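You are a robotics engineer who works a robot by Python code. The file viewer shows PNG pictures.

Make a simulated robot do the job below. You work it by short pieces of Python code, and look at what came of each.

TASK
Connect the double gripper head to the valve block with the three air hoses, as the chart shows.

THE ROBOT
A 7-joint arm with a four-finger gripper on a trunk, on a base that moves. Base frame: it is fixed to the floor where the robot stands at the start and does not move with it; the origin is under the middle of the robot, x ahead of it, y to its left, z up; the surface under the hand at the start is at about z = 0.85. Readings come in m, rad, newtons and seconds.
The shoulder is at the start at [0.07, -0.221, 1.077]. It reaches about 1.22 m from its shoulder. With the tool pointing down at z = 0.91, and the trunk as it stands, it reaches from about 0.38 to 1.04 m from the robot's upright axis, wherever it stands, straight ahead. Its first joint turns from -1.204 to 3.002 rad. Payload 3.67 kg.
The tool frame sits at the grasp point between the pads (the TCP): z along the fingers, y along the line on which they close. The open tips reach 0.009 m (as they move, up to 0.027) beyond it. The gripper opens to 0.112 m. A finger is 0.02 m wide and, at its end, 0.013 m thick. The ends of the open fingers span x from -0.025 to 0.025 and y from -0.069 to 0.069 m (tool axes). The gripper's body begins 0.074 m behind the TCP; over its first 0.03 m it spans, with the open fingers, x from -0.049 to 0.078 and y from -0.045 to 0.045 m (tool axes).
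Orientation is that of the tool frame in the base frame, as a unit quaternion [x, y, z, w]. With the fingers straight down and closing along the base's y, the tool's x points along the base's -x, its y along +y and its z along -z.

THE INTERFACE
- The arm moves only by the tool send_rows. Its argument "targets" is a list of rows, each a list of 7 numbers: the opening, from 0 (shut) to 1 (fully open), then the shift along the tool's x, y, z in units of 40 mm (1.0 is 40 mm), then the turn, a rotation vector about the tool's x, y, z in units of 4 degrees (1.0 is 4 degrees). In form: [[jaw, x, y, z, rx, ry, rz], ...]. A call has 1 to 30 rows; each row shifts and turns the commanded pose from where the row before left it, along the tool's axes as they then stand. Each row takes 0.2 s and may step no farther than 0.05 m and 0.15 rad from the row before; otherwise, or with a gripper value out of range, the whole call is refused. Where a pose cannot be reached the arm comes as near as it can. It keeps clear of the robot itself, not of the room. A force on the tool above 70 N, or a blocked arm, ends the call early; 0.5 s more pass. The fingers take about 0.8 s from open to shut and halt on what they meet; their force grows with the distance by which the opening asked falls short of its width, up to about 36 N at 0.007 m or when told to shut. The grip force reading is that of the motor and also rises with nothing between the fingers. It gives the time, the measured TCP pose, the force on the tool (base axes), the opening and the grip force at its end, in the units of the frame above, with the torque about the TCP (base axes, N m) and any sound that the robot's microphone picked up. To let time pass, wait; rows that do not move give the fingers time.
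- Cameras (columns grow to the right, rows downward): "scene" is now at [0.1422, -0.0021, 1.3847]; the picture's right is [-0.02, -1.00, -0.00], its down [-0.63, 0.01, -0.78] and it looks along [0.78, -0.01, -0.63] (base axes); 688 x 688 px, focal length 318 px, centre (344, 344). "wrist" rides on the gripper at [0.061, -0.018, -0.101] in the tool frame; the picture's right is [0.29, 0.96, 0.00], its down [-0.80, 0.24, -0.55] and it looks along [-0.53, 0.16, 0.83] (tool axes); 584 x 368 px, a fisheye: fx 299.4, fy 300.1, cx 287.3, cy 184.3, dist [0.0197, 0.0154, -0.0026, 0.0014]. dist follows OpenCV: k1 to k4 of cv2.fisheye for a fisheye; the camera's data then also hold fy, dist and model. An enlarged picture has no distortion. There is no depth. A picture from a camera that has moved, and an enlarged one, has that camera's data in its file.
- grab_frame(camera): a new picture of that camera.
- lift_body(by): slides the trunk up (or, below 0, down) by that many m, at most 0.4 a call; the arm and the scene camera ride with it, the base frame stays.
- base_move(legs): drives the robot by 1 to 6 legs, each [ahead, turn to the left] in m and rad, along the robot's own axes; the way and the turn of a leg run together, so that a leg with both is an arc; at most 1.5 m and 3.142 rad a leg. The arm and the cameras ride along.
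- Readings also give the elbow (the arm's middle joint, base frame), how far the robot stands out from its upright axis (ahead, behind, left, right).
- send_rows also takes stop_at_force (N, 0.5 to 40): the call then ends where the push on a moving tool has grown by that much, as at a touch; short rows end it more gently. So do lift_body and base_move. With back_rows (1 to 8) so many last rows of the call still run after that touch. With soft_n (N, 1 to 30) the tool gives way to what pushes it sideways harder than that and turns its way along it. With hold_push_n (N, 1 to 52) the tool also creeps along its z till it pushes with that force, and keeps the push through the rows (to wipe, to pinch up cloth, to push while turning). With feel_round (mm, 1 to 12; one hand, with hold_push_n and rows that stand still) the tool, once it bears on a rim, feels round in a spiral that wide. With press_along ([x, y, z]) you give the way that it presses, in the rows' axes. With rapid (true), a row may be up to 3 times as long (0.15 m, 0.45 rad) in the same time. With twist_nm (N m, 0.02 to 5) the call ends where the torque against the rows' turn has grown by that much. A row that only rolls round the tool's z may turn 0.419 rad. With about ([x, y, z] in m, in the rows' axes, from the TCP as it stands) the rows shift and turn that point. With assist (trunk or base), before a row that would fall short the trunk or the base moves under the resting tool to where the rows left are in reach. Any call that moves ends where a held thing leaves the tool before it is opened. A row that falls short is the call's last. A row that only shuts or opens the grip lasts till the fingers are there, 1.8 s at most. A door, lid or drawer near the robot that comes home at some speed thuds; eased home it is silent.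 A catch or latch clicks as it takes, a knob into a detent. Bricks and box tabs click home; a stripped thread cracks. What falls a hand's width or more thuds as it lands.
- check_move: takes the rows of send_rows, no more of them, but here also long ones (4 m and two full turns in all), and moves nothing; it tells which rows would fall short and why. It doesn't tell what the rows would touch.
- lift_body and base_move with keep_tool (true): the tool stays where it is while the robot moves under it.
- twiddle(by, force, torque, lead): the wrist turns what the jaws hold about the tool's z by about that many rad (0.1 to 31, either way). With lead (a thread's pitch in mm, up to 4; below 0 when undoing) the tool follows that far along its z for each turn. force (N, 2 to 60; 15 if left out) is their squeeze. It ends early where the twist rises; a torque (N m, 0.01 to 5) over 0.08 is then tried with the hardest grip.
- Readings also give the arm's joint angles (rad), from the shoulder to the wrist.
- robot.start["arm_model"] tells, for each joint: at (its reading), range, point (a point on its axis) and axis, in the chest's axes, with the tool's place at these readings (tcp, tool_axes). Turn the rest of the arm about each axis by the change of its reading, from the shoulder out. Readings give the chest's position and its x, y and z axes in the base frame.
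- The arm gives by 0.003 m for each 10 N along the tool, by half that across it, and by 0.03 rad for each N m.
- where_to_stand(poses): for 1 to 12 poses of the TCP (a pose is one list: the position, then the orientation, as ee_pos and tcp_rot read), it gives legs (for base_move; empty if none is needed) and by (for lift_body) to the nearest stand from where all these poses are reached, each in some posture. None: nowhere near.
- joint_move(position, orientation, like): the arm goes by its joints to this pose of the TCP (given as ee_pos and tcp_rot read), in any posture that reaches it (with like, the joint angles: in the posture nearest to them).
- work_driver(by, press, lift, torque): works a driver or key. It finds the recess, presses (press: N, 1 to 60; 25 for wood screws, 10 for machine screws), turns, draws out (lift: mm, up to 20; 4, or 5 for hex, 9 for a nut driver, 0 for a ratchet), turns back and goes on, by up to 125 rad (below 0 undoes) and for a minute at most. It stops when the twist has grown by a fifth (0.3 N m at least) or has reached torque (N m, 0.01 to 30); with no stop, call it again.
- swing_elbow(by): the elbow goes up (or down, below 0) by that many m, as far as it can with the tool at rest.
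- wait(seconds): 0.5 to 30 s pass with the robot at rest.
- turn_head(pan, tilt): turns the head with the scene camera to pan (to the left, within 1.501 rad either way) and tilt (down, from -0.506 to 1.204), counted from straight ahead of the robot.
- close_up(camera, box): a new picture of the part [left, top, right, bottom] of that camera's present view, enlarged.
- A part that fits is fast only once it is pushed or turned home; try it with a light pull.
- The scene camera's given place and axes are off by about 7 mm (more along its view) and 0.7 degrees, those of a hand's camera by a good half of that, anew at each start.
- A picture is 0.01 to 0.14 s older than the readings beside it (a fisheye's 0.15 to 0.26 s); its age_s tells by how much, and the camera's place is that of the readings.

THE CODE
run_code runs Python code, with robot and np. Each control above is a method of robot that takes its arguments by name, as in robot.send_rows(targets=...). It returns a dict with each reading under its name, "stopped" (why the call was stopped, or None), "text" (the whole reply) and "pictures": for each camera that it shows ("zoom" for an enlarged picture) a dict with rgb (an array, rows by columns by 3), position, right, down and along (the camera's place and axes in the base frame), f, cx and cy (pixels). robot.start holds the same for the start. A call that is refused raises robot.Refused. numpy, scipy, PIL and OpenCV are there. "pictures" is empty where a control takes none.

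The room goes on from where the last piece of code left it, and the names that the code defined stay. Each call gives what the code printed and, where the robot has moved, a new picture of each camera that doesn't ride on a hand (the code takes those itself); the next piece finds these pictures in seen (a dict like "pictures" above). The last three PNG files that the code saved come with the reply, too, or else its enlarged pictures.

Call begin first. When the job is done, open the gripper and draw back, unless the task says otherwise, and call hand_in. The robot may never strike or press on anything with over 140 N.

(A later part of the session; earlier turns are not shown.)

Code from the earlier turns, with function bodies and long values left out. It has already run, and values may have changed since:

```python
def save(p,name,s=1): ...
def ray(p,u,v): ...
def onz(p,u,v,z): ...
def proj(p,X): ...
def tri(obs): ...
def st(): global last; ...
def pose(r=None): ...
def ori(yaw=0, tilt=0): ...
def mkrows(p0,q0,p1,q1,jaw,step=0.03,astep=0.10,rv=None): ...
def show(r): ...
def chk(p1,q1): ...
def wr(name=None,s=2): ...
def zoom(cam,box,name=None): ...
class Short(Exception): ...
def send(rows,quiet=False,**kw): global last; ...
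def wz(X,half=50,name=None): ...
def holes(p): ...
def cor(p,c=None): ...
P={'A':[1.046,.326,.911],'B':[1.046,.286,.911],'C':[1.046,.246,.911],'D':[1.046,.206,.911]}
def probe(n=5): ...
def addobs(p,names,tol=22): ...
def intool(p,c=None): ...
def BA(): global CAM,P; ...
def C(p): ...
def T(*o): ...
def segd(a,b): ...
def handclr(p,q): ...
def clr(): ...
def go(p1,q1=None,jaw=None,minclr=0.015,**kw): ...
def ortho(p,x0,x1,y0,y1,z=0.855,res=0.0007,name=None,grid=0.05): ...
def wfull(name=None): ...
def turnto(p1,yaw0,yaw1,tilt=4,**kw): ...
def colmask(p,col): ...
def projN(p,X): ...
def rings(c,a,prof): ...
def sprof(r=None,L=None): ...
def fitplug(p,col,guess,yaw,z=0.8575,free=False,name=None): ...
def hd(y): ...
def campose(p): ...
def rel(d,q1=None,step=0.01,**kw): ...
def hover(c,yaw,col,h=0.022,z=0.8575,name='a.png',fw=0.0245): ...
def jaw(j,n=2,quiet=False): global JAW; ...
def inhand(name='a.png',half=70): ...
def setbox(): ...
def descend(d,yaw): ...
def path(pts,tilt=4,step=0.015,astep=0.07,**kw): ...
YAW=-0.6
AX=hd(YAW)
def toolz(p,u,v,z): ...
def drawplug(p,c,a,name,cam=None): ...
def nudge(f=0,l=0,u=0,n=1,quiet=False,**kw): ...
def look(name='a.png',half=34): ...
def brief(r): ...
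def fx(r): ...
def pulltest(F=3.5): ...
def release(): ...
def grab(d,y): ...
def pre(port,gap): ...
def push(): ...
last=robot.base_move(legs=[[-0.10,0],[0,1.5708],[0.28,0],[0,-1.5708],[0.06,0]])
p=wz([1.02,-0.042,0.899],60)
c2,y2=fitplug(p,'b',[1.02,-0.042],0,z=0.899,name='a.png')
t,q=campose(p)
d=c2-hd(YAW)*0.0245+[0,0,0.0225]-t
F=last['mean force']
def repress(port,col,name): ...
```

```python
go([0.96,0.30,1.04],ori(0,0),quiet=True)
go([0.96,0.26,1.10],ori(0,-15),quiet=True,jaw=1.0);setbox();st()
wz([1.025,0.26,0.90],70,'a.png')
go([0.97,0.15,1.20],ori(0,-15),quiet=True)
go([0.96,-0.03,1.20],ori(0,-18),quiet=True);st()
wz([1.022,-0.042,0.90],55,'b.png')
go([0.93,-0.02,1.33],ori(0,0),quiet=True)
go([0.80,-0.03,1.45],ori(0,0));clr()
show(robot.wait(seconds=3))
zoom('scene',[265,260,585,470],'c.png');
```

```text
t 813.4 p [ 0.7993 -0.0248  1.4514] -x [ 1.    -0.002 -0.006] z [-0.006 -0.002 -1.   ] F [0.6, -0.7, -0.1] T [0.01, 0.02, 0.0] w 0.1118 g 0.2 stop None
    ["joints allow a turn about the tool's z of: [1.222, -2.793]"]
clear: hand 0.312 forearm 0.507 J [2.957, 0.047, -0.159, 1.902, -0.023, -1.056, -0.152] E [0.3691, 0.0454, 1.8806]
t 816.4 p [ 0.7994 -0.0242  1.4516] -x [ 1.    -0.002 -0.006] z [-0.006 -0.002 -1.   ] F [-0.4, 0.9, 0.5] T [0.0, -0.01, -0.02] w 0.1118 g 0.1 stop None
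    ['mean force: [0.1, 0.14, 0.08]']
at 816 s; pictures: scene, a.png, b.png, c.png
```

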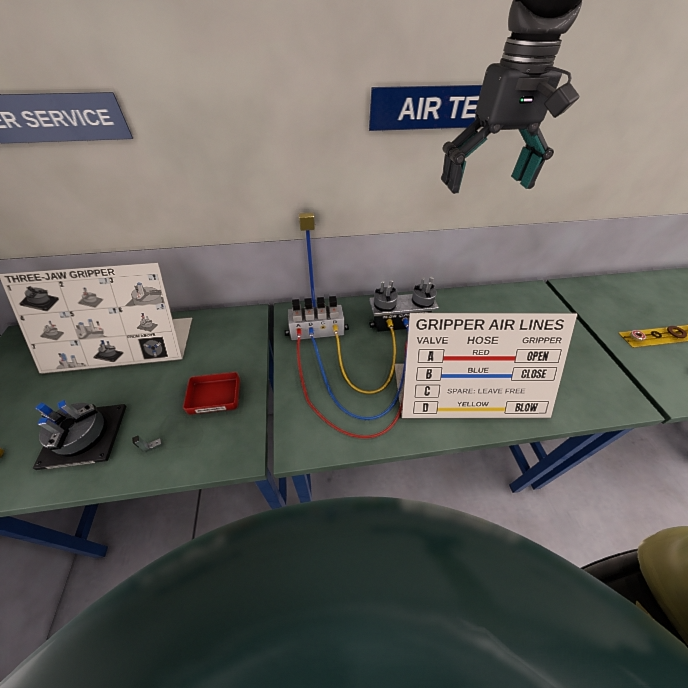

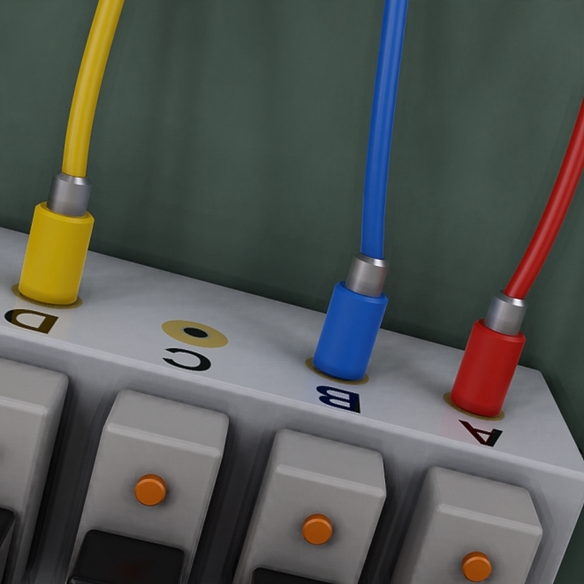

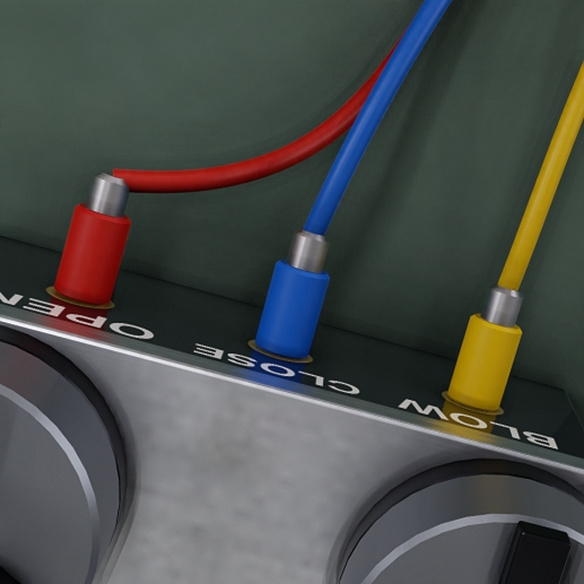

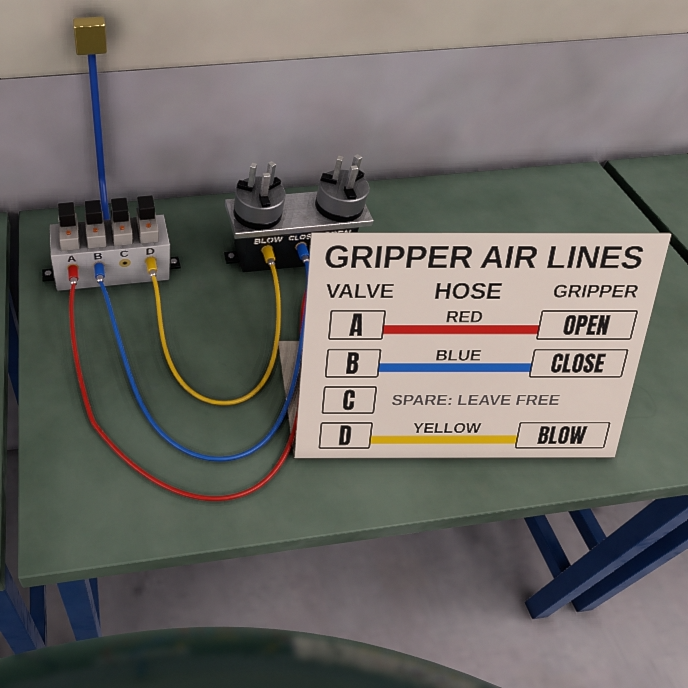

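Request:
hand_in()

```text
Handed in.
```

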